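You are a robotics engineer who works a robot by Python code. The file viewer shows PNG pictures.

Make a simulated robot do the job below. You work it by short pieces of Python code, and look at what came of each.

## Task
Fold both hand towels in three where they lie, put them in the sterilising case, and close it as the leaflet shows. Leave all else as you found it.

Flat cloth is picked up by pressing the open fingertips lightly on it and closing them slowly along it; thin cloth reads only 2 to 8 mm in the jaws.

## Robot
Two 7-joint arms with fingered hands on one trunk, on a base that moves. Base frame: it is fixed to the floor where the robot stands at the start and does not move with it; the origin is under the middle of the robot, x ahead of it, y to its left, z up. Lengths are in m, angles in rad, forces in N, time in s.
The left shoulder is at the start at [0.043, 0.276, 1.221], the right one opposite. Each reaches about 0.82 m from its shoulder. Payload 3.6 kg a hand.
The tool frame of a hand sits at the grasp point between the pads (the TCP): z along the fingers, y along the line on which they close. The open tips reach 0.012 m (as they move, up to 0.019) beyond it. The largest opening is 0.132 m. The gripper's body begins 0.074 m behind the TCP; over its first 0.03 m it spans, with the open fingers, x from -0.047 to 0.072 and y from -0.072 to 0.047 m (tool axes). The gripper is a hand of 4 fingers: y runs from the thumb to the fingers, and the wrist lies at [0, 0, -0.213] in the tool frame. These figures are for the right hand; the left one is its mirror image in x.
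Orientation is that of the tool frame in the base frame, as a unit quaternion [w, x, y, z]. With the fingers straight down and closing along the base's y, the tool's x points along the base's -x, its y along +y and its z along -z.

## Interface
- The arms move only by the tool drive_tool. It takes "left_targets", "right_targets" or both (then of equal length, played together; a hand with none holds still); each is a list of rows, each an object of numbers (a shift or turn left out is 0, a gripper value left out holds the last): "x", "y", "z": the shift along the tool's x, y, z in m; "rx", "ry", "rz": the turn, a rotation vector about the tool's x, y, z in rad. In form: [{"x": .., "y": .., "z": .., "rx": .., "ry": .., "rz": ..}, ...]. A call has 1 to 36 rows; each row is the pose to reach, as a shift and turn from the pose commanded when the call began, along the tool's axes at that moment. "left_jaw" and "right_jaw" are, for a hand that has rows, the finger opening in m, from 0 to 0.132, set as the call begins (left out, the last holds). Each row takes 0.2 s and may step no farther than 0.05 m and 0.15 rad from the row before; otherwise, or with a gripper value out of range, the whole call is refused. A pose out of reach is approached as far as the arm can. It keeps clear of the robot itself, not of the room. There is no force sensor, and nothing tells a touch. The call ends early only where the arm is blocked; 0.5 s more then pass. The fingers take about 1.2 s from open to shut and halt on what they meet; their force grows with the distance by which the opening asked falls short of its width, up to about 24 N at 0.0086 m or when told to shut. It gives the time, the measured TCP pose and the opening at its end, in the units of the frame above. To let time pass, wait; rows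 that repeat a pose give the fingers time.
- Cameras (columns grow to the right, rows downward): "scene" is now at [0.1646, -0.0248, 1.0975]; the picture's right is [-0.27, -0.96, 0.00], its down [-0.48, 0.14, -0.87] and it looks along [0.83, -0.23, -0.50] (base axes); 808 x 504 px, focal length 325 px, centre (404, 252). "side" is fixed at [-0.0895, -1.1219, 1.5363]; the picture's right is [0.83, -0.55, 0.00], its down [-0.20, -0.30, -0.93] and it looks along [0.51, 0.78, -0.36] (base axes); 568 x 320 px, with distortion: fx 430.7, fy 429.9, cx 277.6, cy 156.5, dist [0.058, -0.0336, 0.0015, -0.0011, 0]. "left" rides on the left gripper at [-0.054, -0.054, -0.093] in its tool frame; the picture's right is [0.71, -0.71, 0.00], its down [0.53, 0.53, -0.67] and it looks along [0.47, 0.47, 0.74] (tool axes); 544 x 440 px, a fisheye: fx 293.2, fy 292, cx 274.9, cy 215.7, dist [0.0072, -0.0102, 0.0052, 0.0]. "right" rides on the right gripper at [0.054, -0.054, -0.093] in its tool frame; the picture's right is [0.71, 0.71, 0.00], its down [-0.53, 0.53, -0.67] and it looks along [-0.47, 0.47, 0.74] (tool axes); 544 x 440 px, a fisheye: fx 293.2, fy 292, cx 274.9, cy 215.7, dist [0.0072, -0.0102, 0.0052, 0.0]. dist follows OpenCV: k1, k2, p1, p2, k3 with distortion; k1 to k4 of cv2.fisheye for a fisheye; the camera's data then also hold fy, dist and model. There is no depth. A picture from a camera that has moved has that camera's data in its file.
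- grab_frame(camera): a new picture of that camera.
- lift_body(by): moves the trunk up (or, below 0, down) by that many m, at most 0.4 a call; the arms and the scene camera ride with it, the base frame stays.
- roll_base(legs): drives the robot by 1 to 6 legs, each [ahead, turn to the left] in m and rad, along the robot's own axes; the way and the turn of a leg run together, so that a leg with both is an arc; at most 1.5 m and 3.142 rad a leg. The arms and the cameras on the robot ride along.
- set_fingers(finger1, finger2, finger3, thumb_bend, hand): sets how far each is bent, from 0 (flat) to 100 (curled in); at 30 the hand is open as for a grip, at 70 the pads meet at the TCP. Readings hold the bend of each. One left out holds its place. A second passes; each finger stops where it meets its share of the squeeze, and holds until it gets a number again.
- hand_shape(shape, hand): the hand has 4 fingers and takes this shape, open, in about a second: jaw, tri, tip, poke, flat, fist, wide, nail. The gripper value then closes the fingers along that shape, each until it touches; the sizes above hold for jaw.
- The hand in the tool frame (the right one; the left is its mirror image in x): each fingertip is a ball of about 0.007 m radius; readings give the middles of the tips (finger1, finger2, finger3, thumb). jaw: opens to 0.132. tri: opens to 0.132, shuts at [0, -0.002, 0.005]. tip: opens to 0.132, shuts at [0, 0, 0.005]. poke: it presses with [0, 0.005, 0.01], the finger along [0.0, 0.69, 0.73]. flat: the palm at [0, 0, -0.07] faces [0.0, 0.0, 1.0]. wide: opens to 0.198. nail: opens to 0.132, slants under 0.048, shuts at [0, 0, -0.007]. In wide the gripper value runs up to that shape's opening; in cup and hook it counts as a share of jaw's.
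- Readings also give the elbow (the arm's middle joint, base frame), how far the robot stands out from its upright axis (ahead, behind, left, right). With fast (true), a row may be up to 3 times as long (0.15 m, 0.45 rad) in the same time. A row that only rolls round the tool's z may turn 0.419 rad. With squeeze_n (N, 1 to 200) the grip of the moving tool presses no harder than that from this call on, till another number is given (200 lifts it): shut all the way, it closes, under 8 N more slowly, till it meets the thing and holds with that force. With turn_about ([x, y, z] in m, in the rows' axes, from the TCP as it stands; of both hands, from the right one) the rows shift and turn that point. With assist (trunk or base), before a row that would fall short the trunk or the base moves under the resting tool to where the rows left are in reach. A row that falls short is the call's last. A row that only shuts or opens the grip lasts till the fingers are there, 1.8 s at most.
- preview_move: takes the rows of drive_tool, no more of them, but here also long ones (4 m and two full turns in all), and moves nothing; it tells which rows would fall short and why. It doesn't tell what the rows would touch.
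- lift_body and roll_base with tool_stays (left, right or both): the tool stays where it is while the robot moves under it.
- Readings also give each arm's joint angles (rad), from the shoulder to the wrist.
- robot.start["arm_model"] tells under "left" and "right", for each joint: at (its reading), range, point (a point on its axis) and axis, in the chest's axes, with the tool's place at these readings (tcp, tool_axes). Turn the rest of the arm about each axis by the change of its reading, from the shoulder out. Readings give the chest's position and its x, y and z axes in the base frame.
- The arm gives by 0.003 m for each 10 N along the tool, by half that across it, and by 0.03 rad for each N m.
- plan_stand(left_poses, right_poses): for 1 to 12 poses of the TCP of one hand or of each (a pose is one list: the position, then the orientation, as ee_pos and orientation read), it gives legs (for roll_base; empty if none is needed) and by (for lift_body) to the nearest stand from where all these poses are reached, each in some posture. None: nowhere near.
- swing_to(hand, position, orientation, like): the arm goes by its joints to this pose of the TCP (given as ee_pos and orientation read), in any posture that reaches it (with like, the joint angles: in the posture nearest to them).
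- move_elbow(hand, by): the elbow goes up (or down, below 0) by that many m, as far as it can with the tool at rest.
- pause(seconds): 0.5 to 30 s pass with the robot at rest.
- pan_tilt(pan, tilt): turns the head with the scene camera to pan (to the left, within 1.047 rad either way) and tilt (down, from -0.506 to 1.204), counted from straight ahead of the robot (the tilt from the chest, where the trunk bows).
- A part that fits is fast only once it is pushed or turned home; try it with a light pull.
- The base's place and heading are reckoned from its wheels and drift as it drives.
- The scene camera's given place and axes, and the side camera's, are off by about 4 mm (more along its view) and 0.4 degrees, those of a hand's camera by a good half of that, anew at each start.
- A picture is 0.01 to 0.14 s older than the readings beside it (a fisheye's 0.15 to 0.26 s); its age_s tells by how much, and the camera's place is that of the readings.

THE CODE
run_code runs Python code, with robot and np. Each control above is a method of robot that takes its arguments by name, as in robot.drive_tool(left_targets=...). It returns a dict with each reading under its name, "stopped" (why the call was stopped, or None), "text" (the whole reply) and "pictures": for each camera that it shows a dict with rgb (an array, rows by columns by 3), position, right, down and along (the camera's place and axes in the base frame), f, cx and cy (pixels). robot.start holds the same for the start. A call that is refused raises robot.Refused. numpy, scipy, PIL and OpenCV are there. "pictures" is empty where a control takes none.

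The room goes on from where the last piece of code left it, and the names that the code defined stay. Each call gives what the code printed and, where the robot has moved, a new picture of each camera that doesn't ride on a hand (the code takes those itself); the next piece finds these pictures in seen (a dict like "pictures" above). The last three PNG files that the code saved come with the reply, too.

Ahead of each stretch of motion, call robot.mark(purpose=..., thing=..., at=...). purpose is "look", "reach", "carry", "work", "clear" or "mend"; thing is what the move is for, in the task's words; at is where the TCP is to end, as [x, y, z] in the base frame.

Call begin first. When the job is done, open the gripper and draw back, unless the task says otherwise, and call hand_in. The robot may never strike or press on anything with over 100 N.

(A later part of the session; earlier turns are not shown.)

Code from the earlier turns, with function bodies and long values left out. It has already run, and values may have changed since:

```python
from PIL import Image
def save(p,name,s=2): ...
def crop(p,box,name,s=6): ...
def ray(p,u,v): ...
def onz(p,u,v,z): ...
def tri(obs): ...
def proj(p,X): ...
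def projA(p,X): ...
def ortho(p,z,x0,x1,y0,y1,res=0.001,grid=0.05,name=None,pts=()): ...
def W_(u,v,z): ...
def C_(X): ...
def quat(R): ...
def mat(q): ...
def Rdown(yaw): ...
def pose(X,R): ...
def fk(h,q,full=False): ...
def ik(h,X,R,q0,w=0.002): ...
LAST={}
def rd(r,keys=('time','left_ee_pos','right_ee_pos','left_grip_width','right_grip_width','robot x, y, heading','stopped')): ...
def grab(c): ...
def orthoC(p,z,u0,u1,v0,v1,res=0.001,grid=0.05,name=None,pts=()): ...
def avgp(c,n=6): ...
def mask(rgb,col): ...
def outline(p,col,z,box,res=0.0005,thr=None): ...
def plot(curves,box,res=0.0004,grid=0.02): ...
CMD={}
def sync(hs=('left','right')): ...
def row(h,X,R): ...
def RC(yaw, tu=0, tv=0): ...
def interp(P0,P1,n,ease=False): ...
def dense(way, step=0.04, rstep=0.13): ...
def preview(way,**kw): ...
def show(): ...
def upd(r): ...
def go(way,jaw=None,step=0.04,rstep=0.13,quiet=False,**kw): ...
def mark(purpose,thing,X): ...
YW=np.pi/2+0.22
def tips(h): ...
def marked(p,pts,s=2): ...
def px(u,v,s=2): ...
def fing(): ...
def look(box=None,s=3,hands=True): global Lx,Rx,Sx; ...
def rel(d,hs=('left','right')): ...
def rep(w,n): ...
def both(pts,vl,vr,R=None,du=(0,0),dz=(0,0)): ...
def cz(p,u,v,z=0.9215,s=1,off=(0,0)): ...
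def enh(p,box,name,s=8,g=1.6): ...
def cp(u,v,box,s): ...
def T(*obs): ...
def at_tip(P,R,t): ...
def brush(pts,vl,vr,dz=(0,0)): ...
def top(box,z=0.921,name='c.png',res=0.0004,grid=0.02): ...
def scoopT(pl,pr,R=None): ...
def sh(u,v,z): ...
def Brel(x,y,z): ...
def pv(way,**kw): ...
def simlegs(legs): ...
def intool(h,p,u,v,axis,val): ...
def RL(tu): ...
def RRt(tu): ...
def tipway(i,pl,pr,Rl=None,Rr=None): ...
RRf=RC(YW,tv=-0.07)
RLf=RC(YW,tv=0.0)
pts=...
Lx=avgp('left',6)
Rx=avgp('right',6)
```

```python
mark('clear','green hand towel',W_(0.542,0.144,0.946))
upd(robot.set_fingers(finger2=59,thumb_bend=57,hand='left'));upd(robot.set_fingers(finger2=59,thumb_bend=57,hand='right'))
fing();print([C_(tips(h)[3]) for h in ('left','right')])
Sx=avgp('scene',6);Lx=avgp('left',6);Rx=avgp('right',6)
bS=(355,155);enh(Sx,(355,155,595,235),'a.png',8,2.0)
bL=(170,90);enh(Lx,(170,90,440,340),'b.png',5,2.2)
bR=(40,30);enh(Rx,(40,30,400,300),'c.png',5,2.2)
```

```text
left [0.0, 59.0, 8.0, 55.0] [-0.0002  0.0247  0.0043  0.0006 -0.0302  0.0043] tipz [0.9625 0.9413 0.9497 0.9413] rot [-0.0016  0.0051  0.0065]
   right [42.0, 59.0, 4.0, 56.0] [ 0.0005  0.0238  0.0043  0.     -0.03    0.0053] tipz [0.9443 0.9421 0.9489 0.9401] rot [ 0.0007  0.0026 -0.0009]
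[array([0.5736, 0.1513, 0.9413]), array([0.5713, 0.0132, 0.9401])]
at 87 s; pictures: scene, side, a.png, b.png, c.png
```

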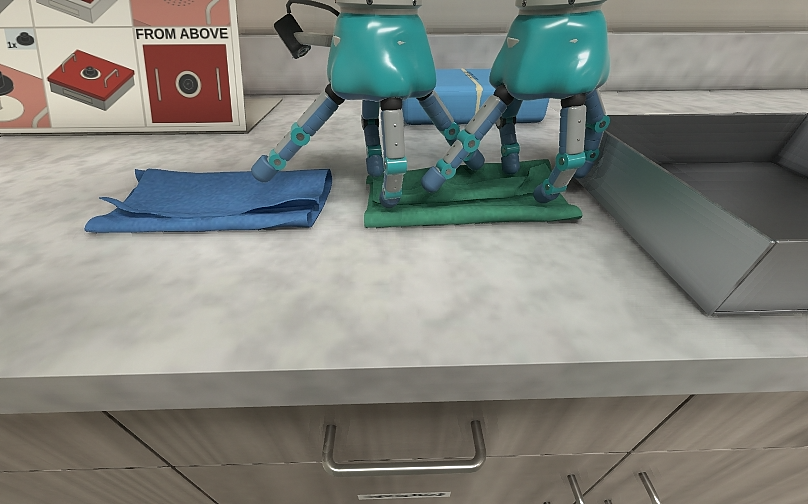

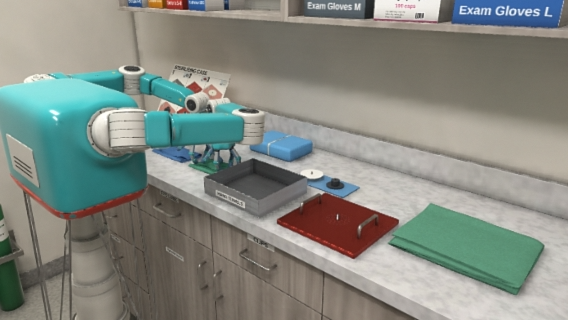

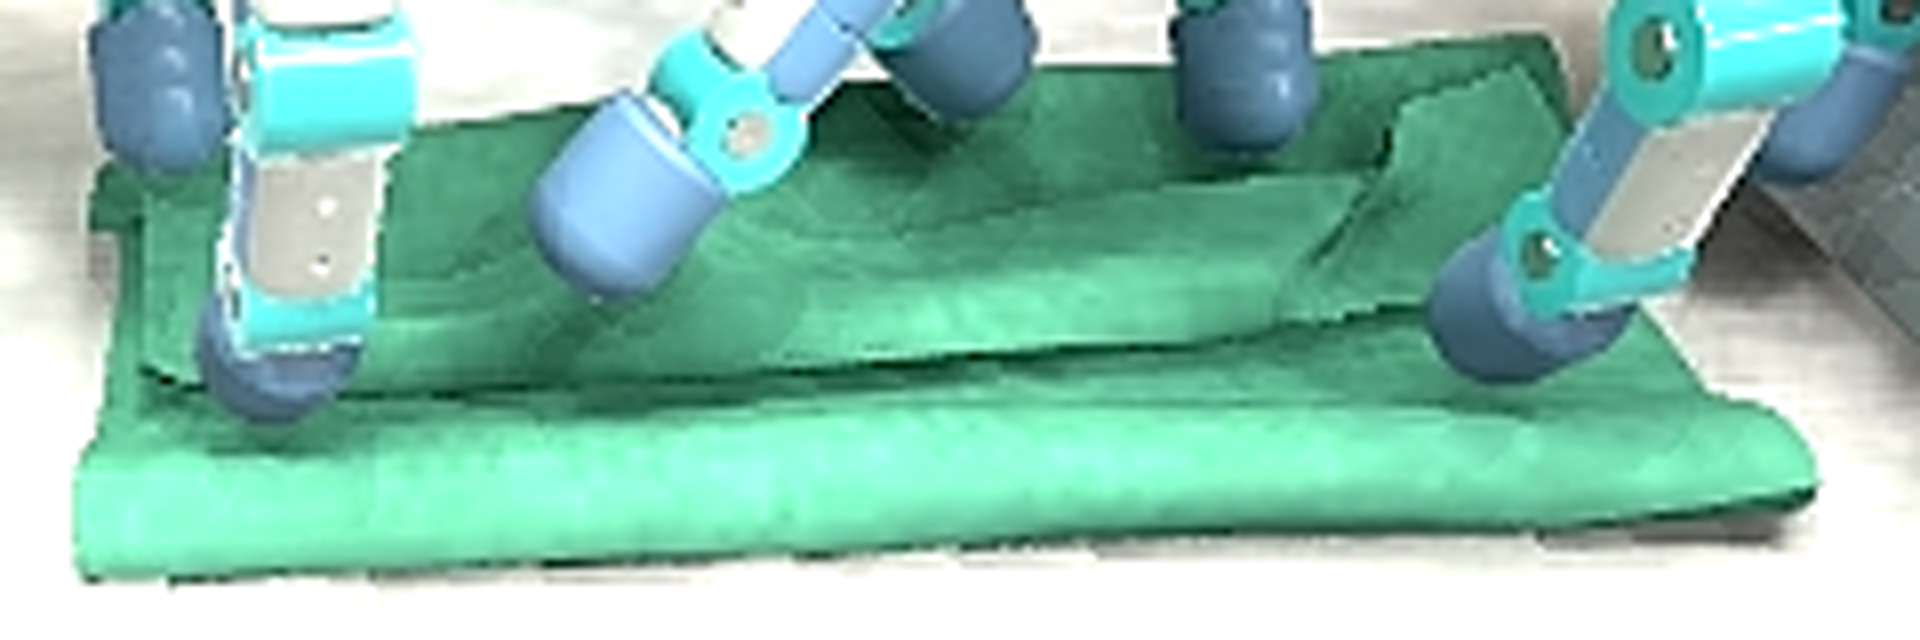

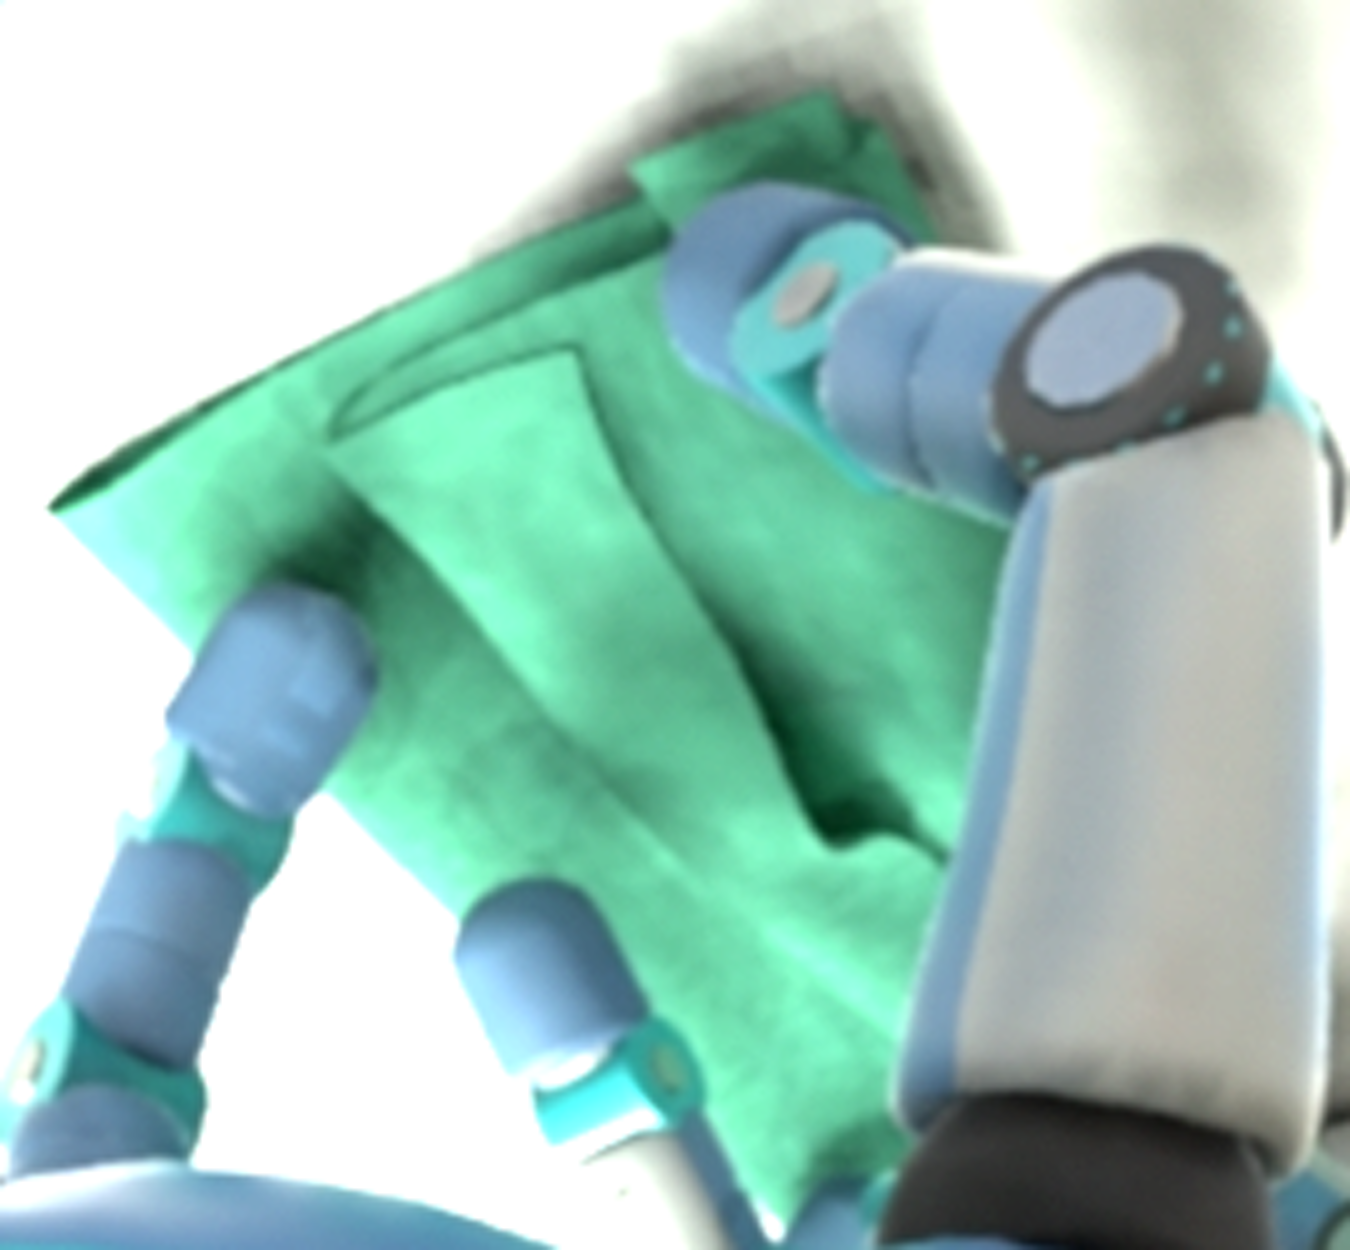

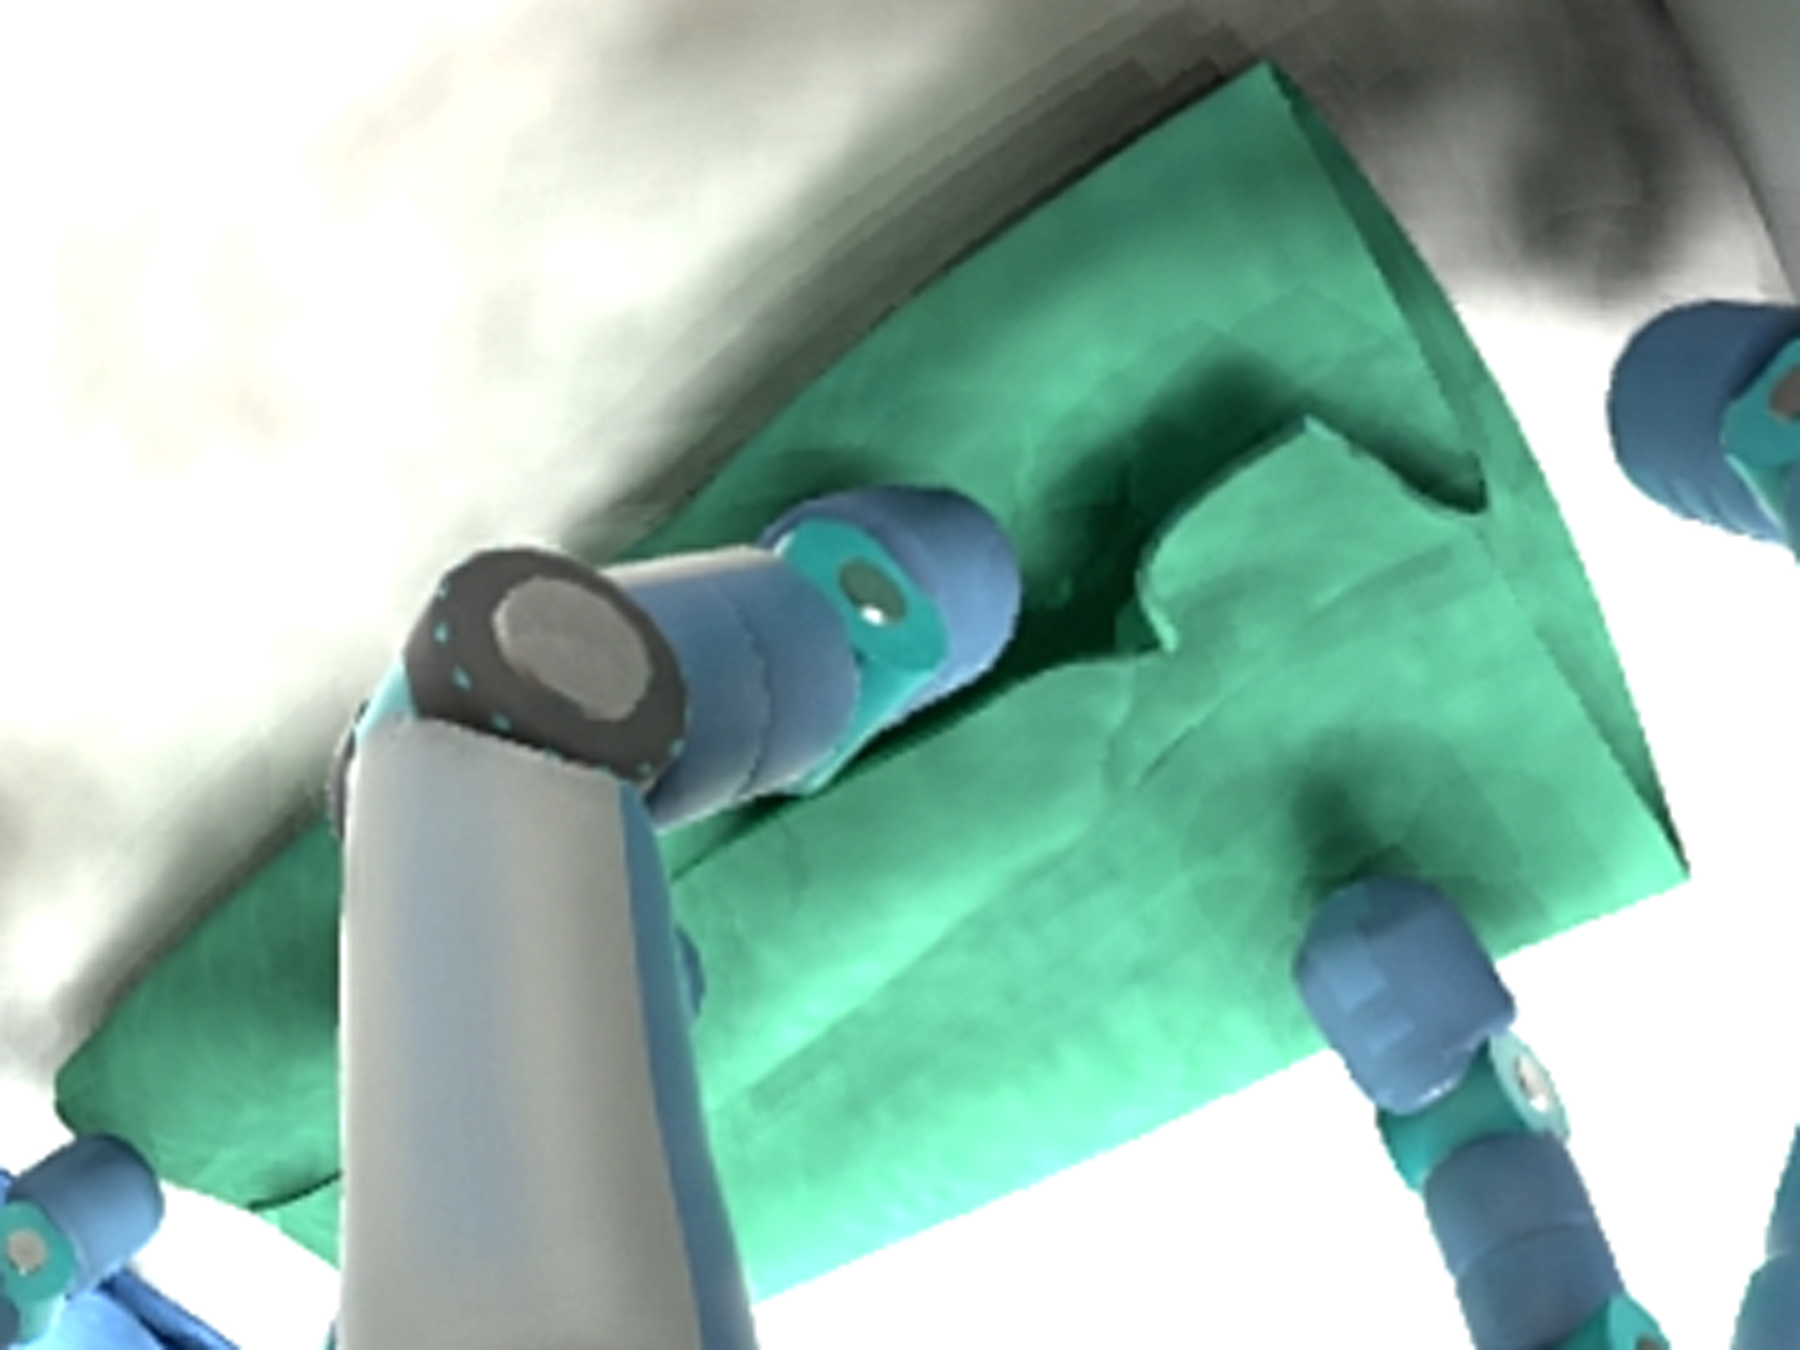

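```python
print('corner R',T((Sx,*cp(1518,68,bS,8)),(Rx,*cp(1310,420,bR,5))))
print('bend R',T((Sx,*cp(1400,100,bS,8)),(Rx,*cp(1150,555,bR,5))))
print('edge R',T((Sx,*cp(1300,175,bS,8)),(Rx,*cp(1060,665,bR,5))))
print('hinge R',cz(Rx,*(np.array(cp(1485,510,bR,5))),0.926))
for z in (0.927,0.932,0.938): print(z,'bump L',C_(onz(Lx,*cp(830,845,bL,5),z)),'edge',C_(onz(Lx,*cp(700,600,bL,5),z)),'corner',C_(onz(Lx,*cp(577,350,bL,5),z)),'hinge',C_(onz(Lx,*cp(330,445,bL,5),z)),'S',C_(onz(Sx,*cp(520,235,bS,8),z)))
```

```text
corner R (array([ 0.5681, -0.0221,  0.9455]), [0.0006, 0.0006])
bend R (array([ 0.5645, -0.0062,  0.943 ]), [0.0003, 0.0003])
edge R (array([0.5575, 0.0073, 0.9362]), [0.0, 0.0])
hinge R [ 0.5451 -0.0294  0.926 ]
0.927 bump L [0.5438 0.0784 0.927 ] edge [0.548  0.1205 0.927 ] corner [0.5522 0.152  0.927 ] hinge [0.5272 0.1554 0.927 ] S [0.5631 0.1072 0.927 ]
0.932 bump L [0.5456 0.0841 0.932 ] edge [0.5496 0.1244 0.932 ] corner [0.5536 0.1544 0.932 ] hinge [0.5297 0.1577 0.932 ] S [0.5534 0.1081 0.932 ]
0.938 bump L [0.5477 0.0909 0.938 ] edge [0.5515 0.129  0.938 ] corner [0.5553 0.1574 0.938 ] hinge [0.5327 0.1605 0.938 ] S [0.5418 0.1093 0.938 ]
at 87 s; pictures: none, as the robot has not moved
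```

```python
Rs=RC(YW,tu=-0.18,tv=-0.07)
t=np.array(LAST['right_fingertips'][3]);e=np.array(LAST['right_ee_pos'])-CMD['right'][0]
pr=[(0.572,0.013,0.939),(0.570,0.013,0.9335),(0.561,0.013,0.9325),(0.552,0.012,0.933),(0.544,0.012,0.935),(0.535,0.012,0.937),(0.527,0.014,0.937)]
Rr=[RC(YW,tu=-0.09,tv=-0.07)]+[Rs]*6
wl=[(W_(0.544,0.147,0.965),RC(YW,tv=0.03)),(W_(0.535,0.17,0.995),RC(YW,tv=0.03))]+[(W_(0.535-0.012*i,0.17+0.042*i,0.995+0.008*i),RC(YW)) for i in range(1,6)]
w={'right':[(W_(*p)-R@t-e,R) for p,R in zip(pr,Rr)],'left':wl}
print(pv(w))
mark('work','green hand towel: turn the hem out',w['right'][-1][0])
go(w,step=0.048)
fing();print(C_(tips('right')[3]));look((320,120,620,250),6)
```

```text
every row is in reach
t=89.3 | left [0.4738 0.3815 1.0376] err [-0.0012  0.0015  0.0026] w=0.0920 | right [0.4989 0.0105 0.9486] err [-0.0013  0.0008  0.0006] w=0.0453 | stopped: None
   left [0.0, 59.0, 8.0, 55.0] [-0.0002  0.0247  0.0043  0.0006 -0.0302  0.0043] tipz [1.0515 1.0332 1.0445 1.0334] rot [-0.     -0.0028  0.0064]
   right [42.0, 59.0, 4.0, 56.0] [ 0.0005  0.0238  0.0043  0.     -0.03    0.0053] tipz [0.9447 0.9489 0.9557 0.9377] rot [ 0.0047 -0.0004 -0.0028]
[0.5267 0.0166 0.9377]
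at 90 s; pictures: scene, side, b.png, a.png
```

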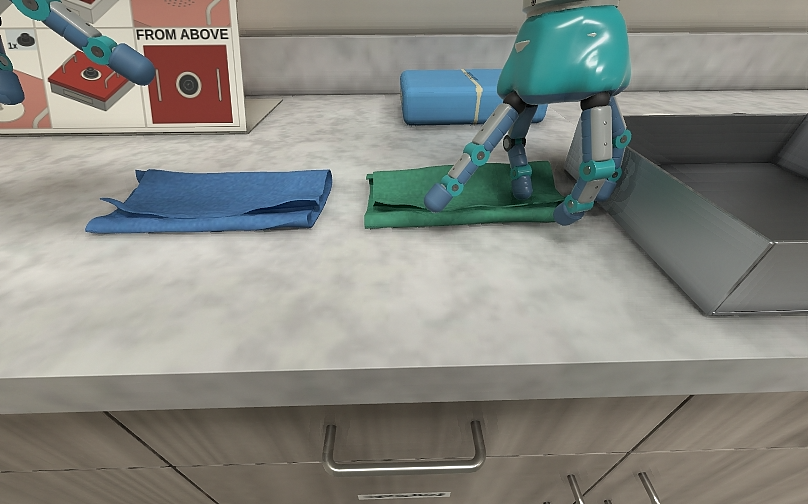

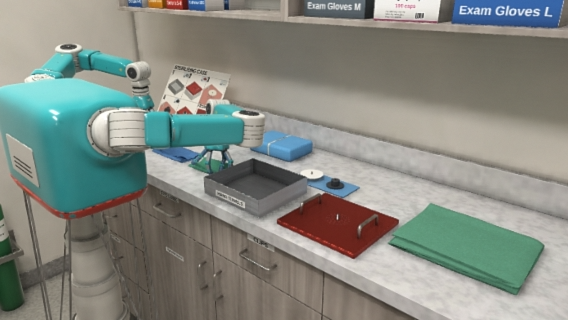

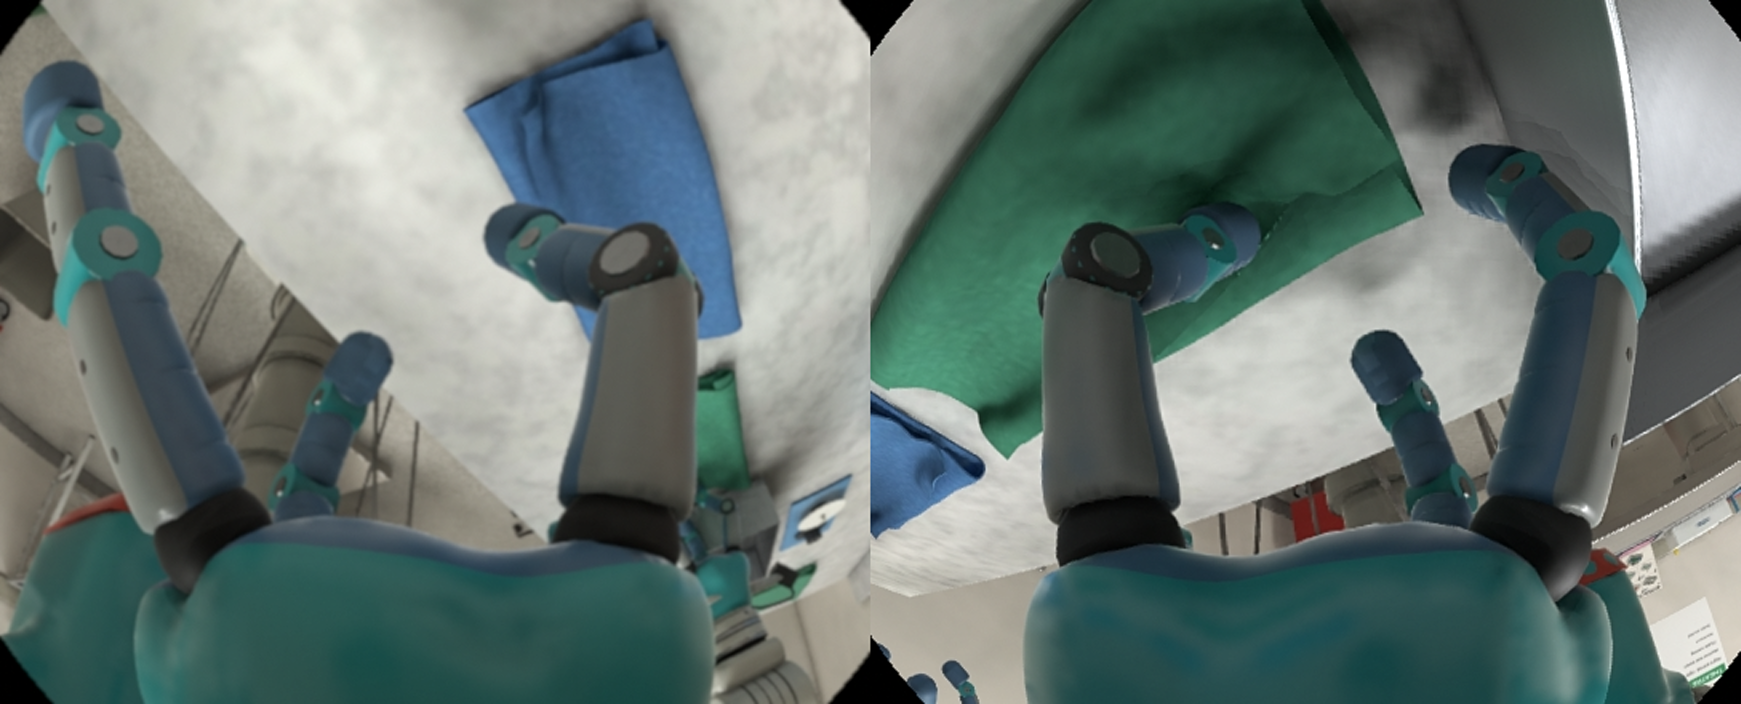

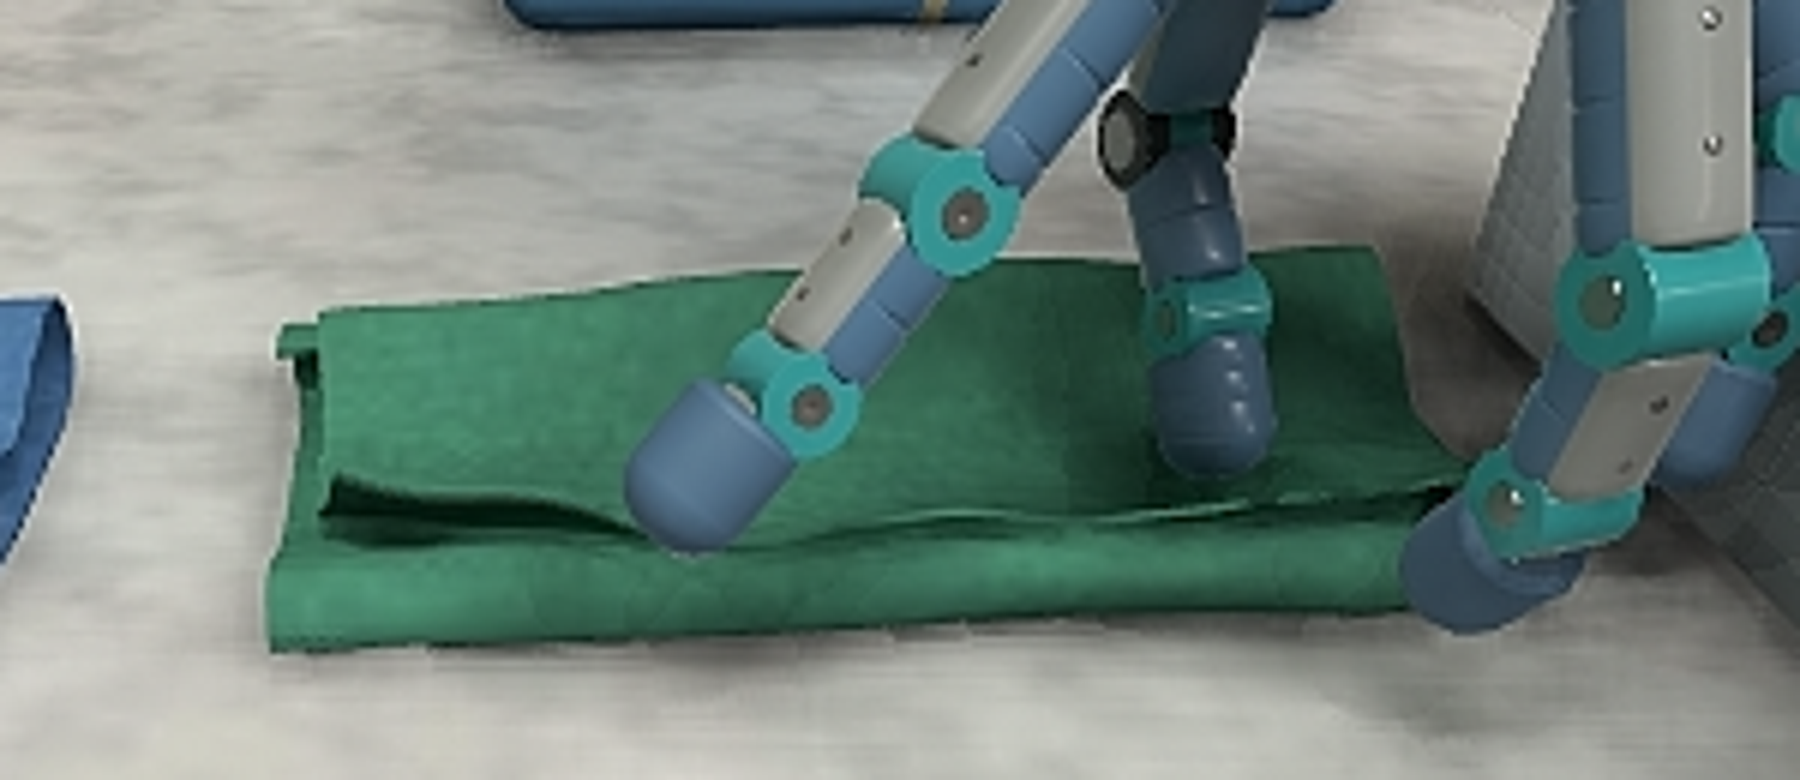

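```python
R0=RC(np.pi/2)
mark('reach','folded green hand towel',W_(0.541,0.066,0.962))
go({'right':[(W_(0.503,0.018,0.966),RC(YW,tu=-0.1,tv=-0.04)),(W_(0.525,0.045,0.972),RC(np.pi/2+0.1)),(W_(0.541,0.066,0.964),R0)]})
upd(robot.set_fingers(finger1=8,finger3=8,finger2=60,thumb_bend=60,hand='right'))
fing()
print('case far-right inner',cz(Sx,778,161.5,0.922),'far-left inner',cz(Sx,660,162.5,0.922))
look((320,100,620,250),6)
Image.fromarray(np.hstack([orthoC(p,0.928,0.46,0.64,-0.08,0.22,res=0.0004,grid=0.02,pts=[C_(t) for t in tips('right')]) for p in (Sx,Rx)])).save('c.png')
```

```text
t=90.8 | left [0.4738 0.3814 1.0376] err [-0.0012  0.0014  0.0026] w=0.0920 | right [0.5388 0.0654 0.9646] err [-0.0022 -0.0006  0.0006] w=0.0453 | stopped: None
   left [0.0, 59.0, 8.0, 55.0] [-0.0002  0.0247  0.0043  0.0006 -0.0302  0.0043] tipz [1.0515 1.0332 1.0445 1.0334] rot [-0.     -0.0028  0.0064]
   right [20.0, 60.0, 0.0, 60.0] [ 0.0005  0.0238  0.0043 -0.0003 -0.0232  0.0047] tipz [0.9663 0.9601 0.9746 0.9599] rot [ 0.0009 -0.0044  0.0016]
case far-right inner [ 0.6143 -0.3394  0.922 ] far-left inner [ 0.6177 -0.1923  0.922 ]
at 92 s; pictures: scene, side, b.png, a.png, c.png
```

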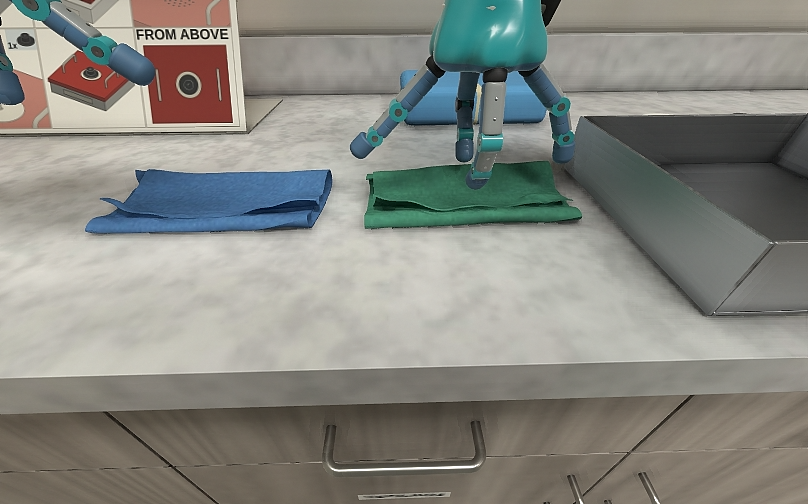

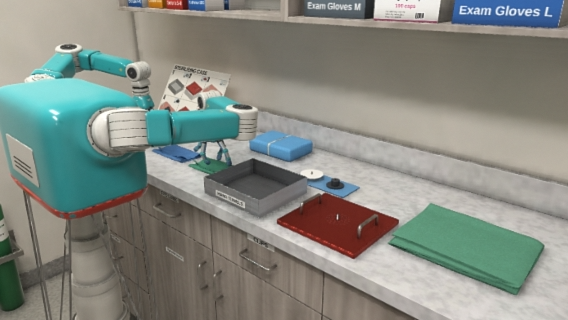

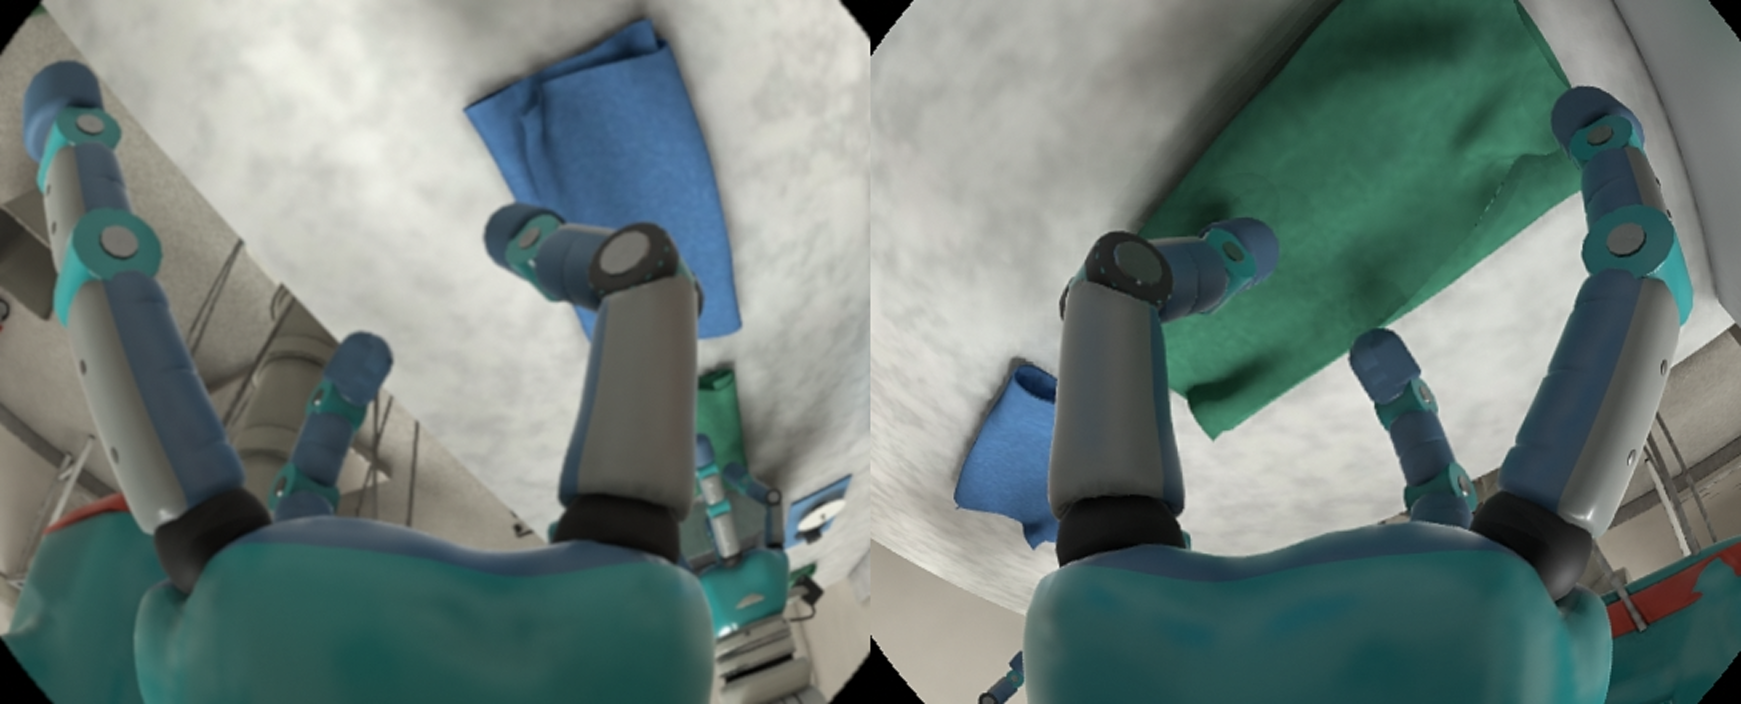

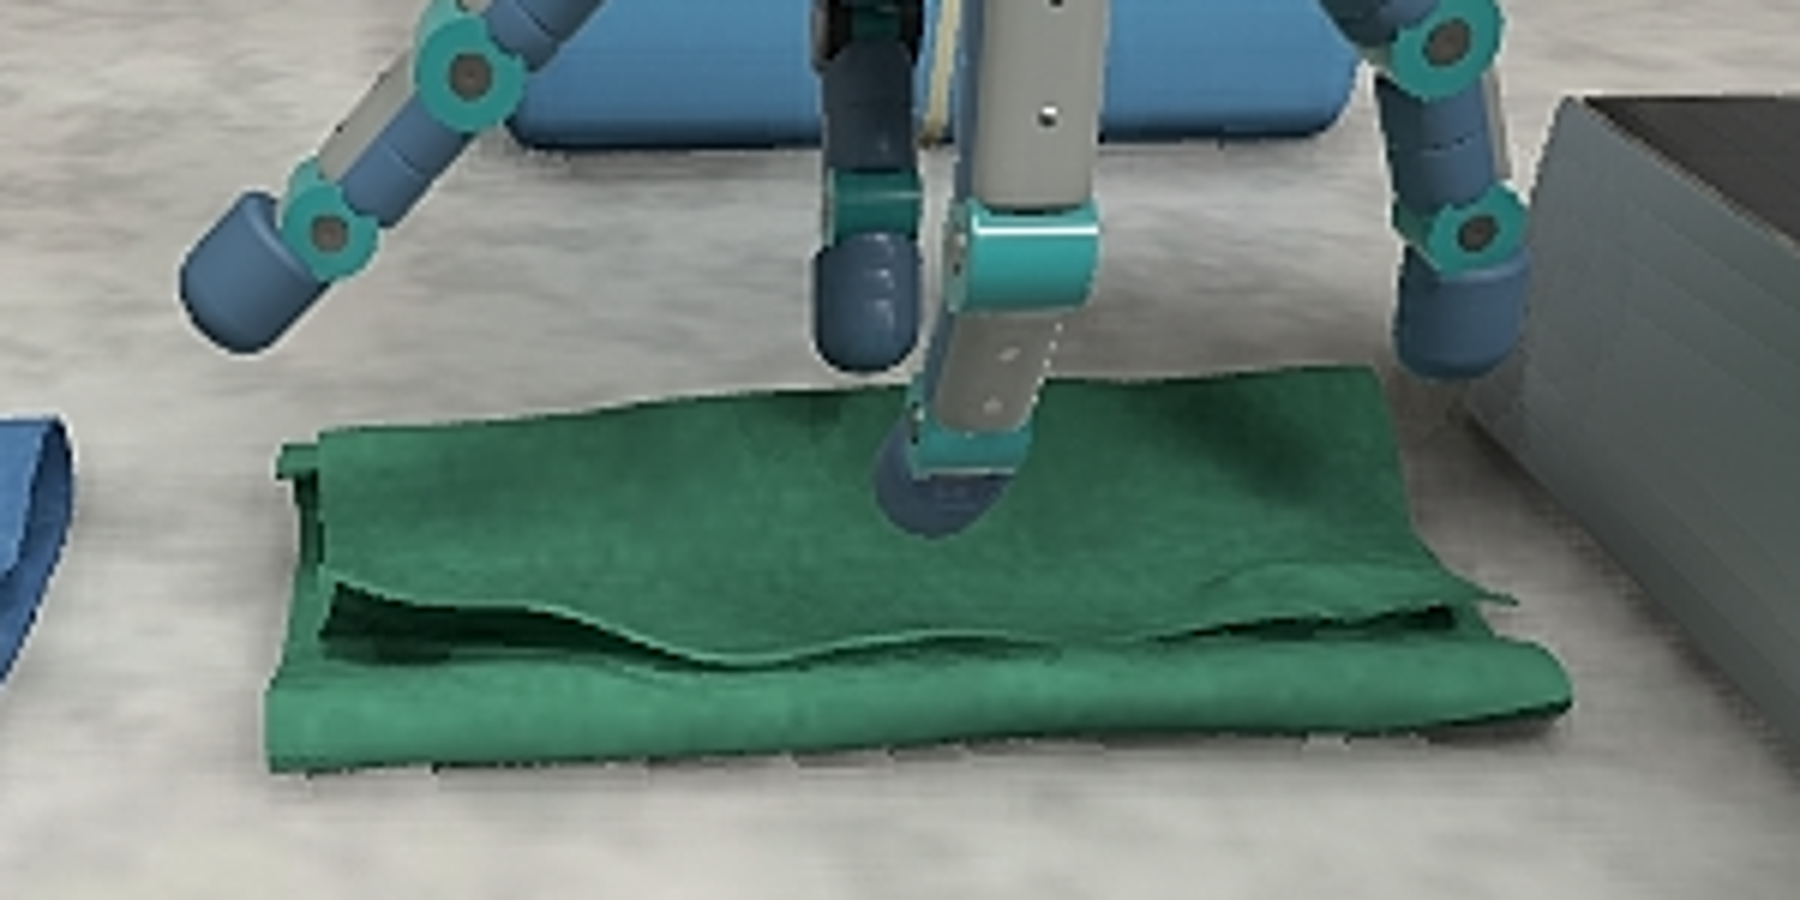

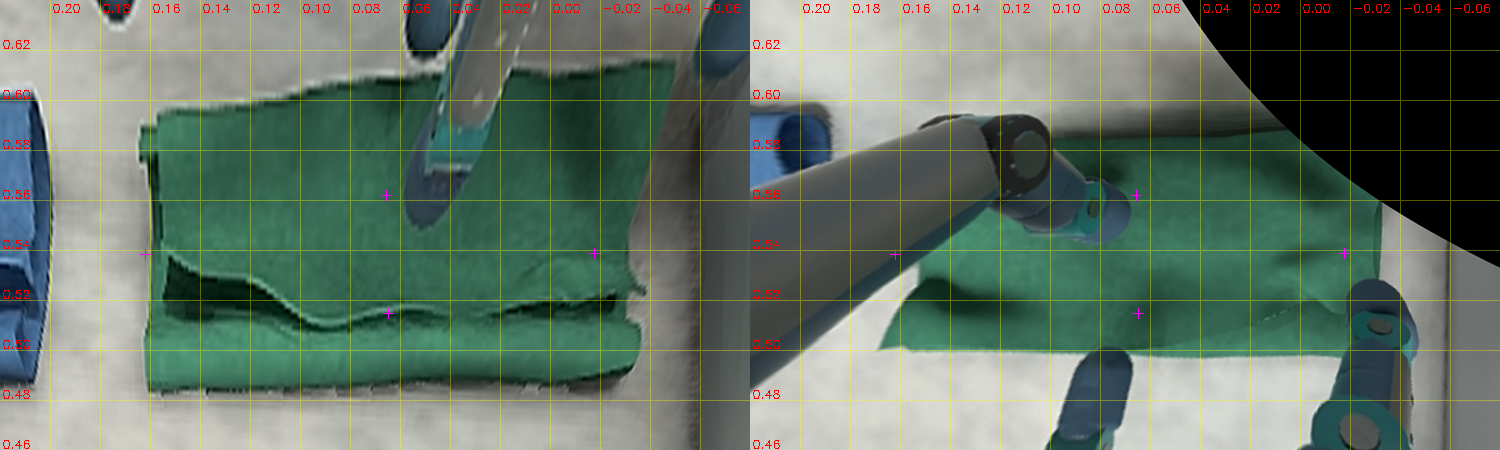

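```python
go({'right':[(W_(0.5445,0.066,0.945),R0),(W_(0.5455,0.066,0.937),R0),(W_(0.5455,0.066,0.931),R0)]})
fing()
mark('work','folded green hand towel: pinch all layers',W_(0.544,0.066,0.935))
upd(robot.set_fingers(finger2=73,thumb_bend=73,hand='right'))
fing();look((320,100,620,250),6)
```

```text
t=92.9 | left [0.4732 0.3815 1.038 ] err [-0.0018  0.0015  0.003 ] w=0.0920 | right [0.5434 0.0669 0.934 ] err [-0.0021  0.0009  0.003 ] w=0.0826 | stopped: None
   left [0.0, 59.0, 8.0, 55.0] [-0.0002  0.0247  0.0043  0.0006 -0.0302  0.0043] tipz [1.052  1.0336 1.0448 1.0338] rot [ 0.0013 -0.0043  0.0064]
   right [9.0, 60.0, 0.0, 60.0] [-0.0002  0.0228  0.0048 -0.0003 -0.0232  0.0047] tipz [0.9416 0.9291 0.9442 0.9294] rot [ 0.0021 -0.006   0.0016]
   left [0.0, 59.0, 8.0, 55.0] [-0.0002  0.0247  0.0043  0.0006 -0.0302  0.0043] tipz [1.0519 1.0335 1.0447 1.0337] rot [ 0.0013 -0.0043  0.0064]
   right [8.0, 68.0, 0.0, 71.0] [ 0.0002  0.0097  0.0049 -0.0004 -0.0045  0.0036] tipz [0.9429 0.9302 0.9451 0.9315] rot [-0.0004 -0.0028  0.006 ]
at 94 s; pictures: scene, side, b.png, a.png
```

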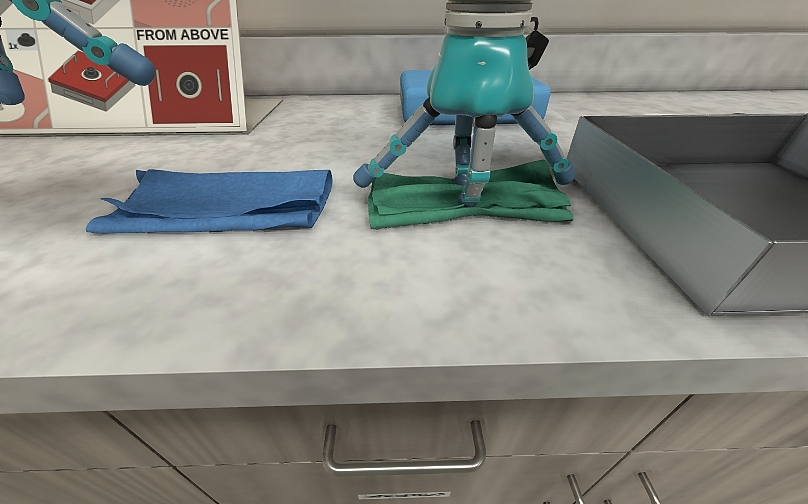

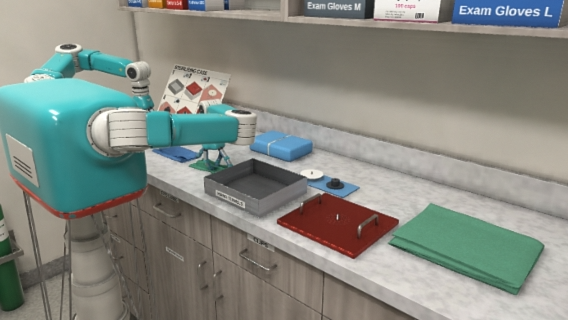

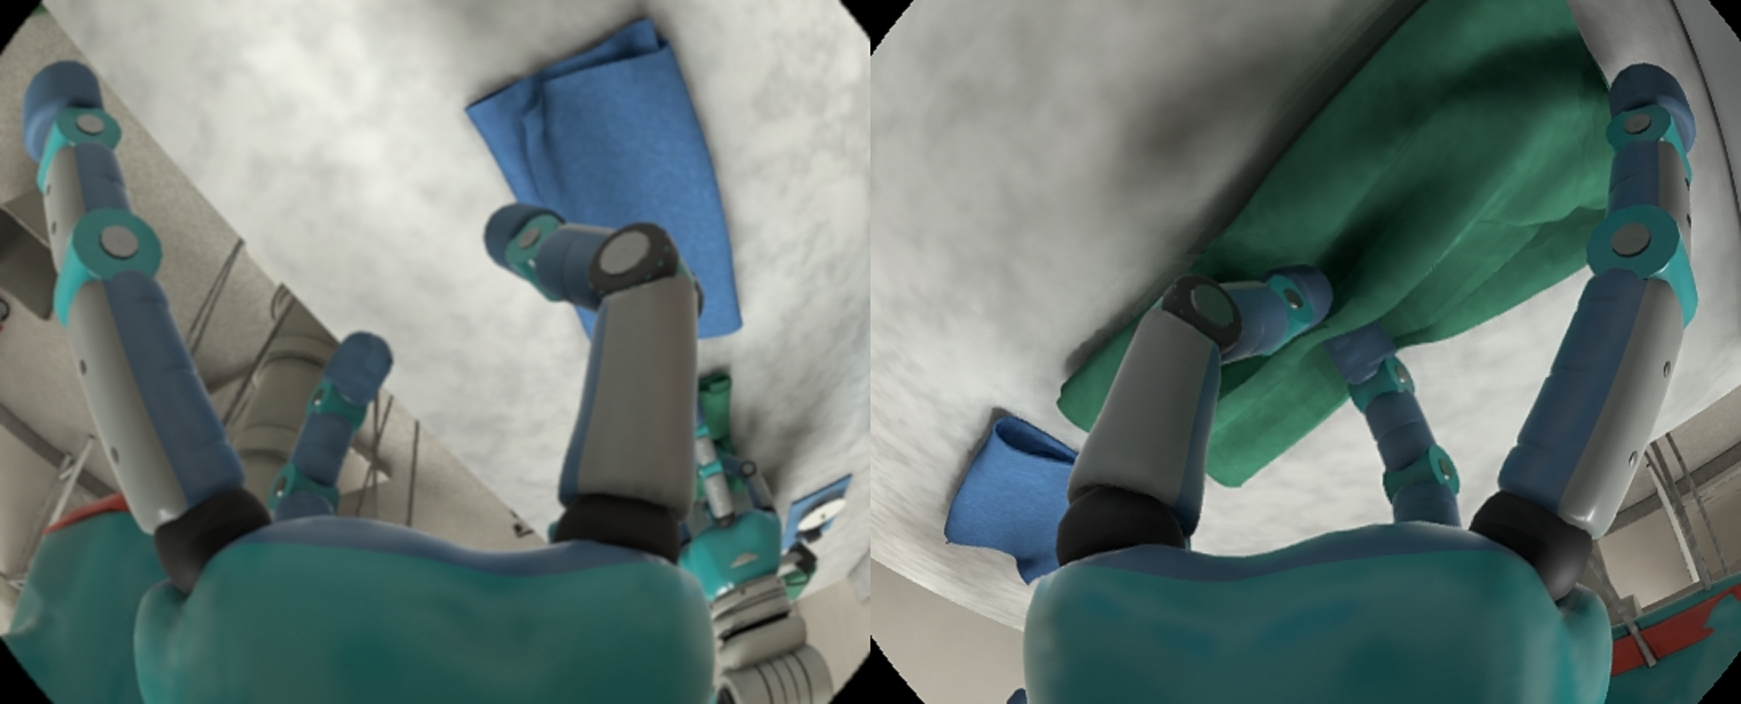

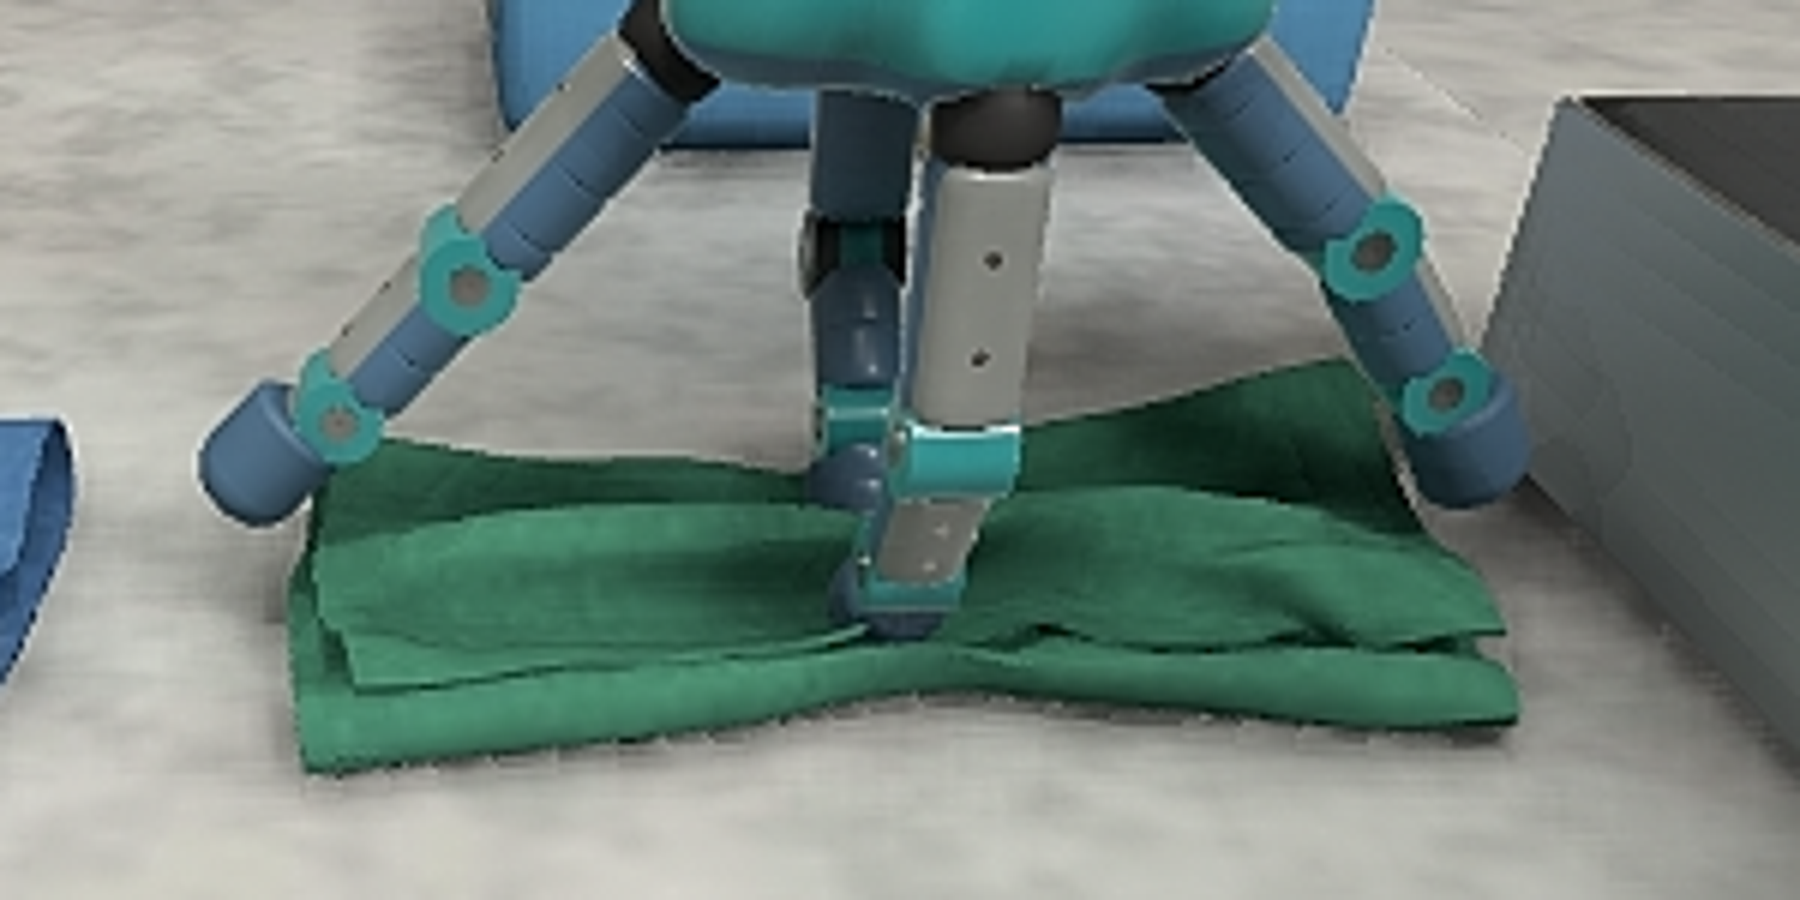

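```python
mark('carry','folded green hand towel',W_(0.545,0.066,0.995))
go({'right':[(W_(0.5455,0.066,z),R0) for z in (0.94,0.955,0.975,0.995)]})
fing();look((320,40,640,250),5)
```

```text
t=95.5 | left [0.4739 0.3814 1.0377] err [-0.0011  0.0014  0.0027] w=0.0920 | right [0.5448 0.0648 0.9955] err [-0.0007 -0.0012  0.0005] w=0.0798 | stopped: None
   left [0.0, 59.0, 8.0, 55.0] [-0.0002  0.0247  0.0043  0.0006 -0.0302  0.0043] tipz [1.0516 1.0333 1.0446 1.0335] rot [-0.     -0.0028  0.0064]
   right [8.0, 68.0, 0.0, 71.0] [-0.0001  0.0091  0.0065  0.     -0.0046  0.005 ] tipz [1.0036 0.989  1.0052 0.9905] rot [-0.0032 -0.0024  0.0032]
at 96 s; pictures: scene, side, b.png, a.png
```

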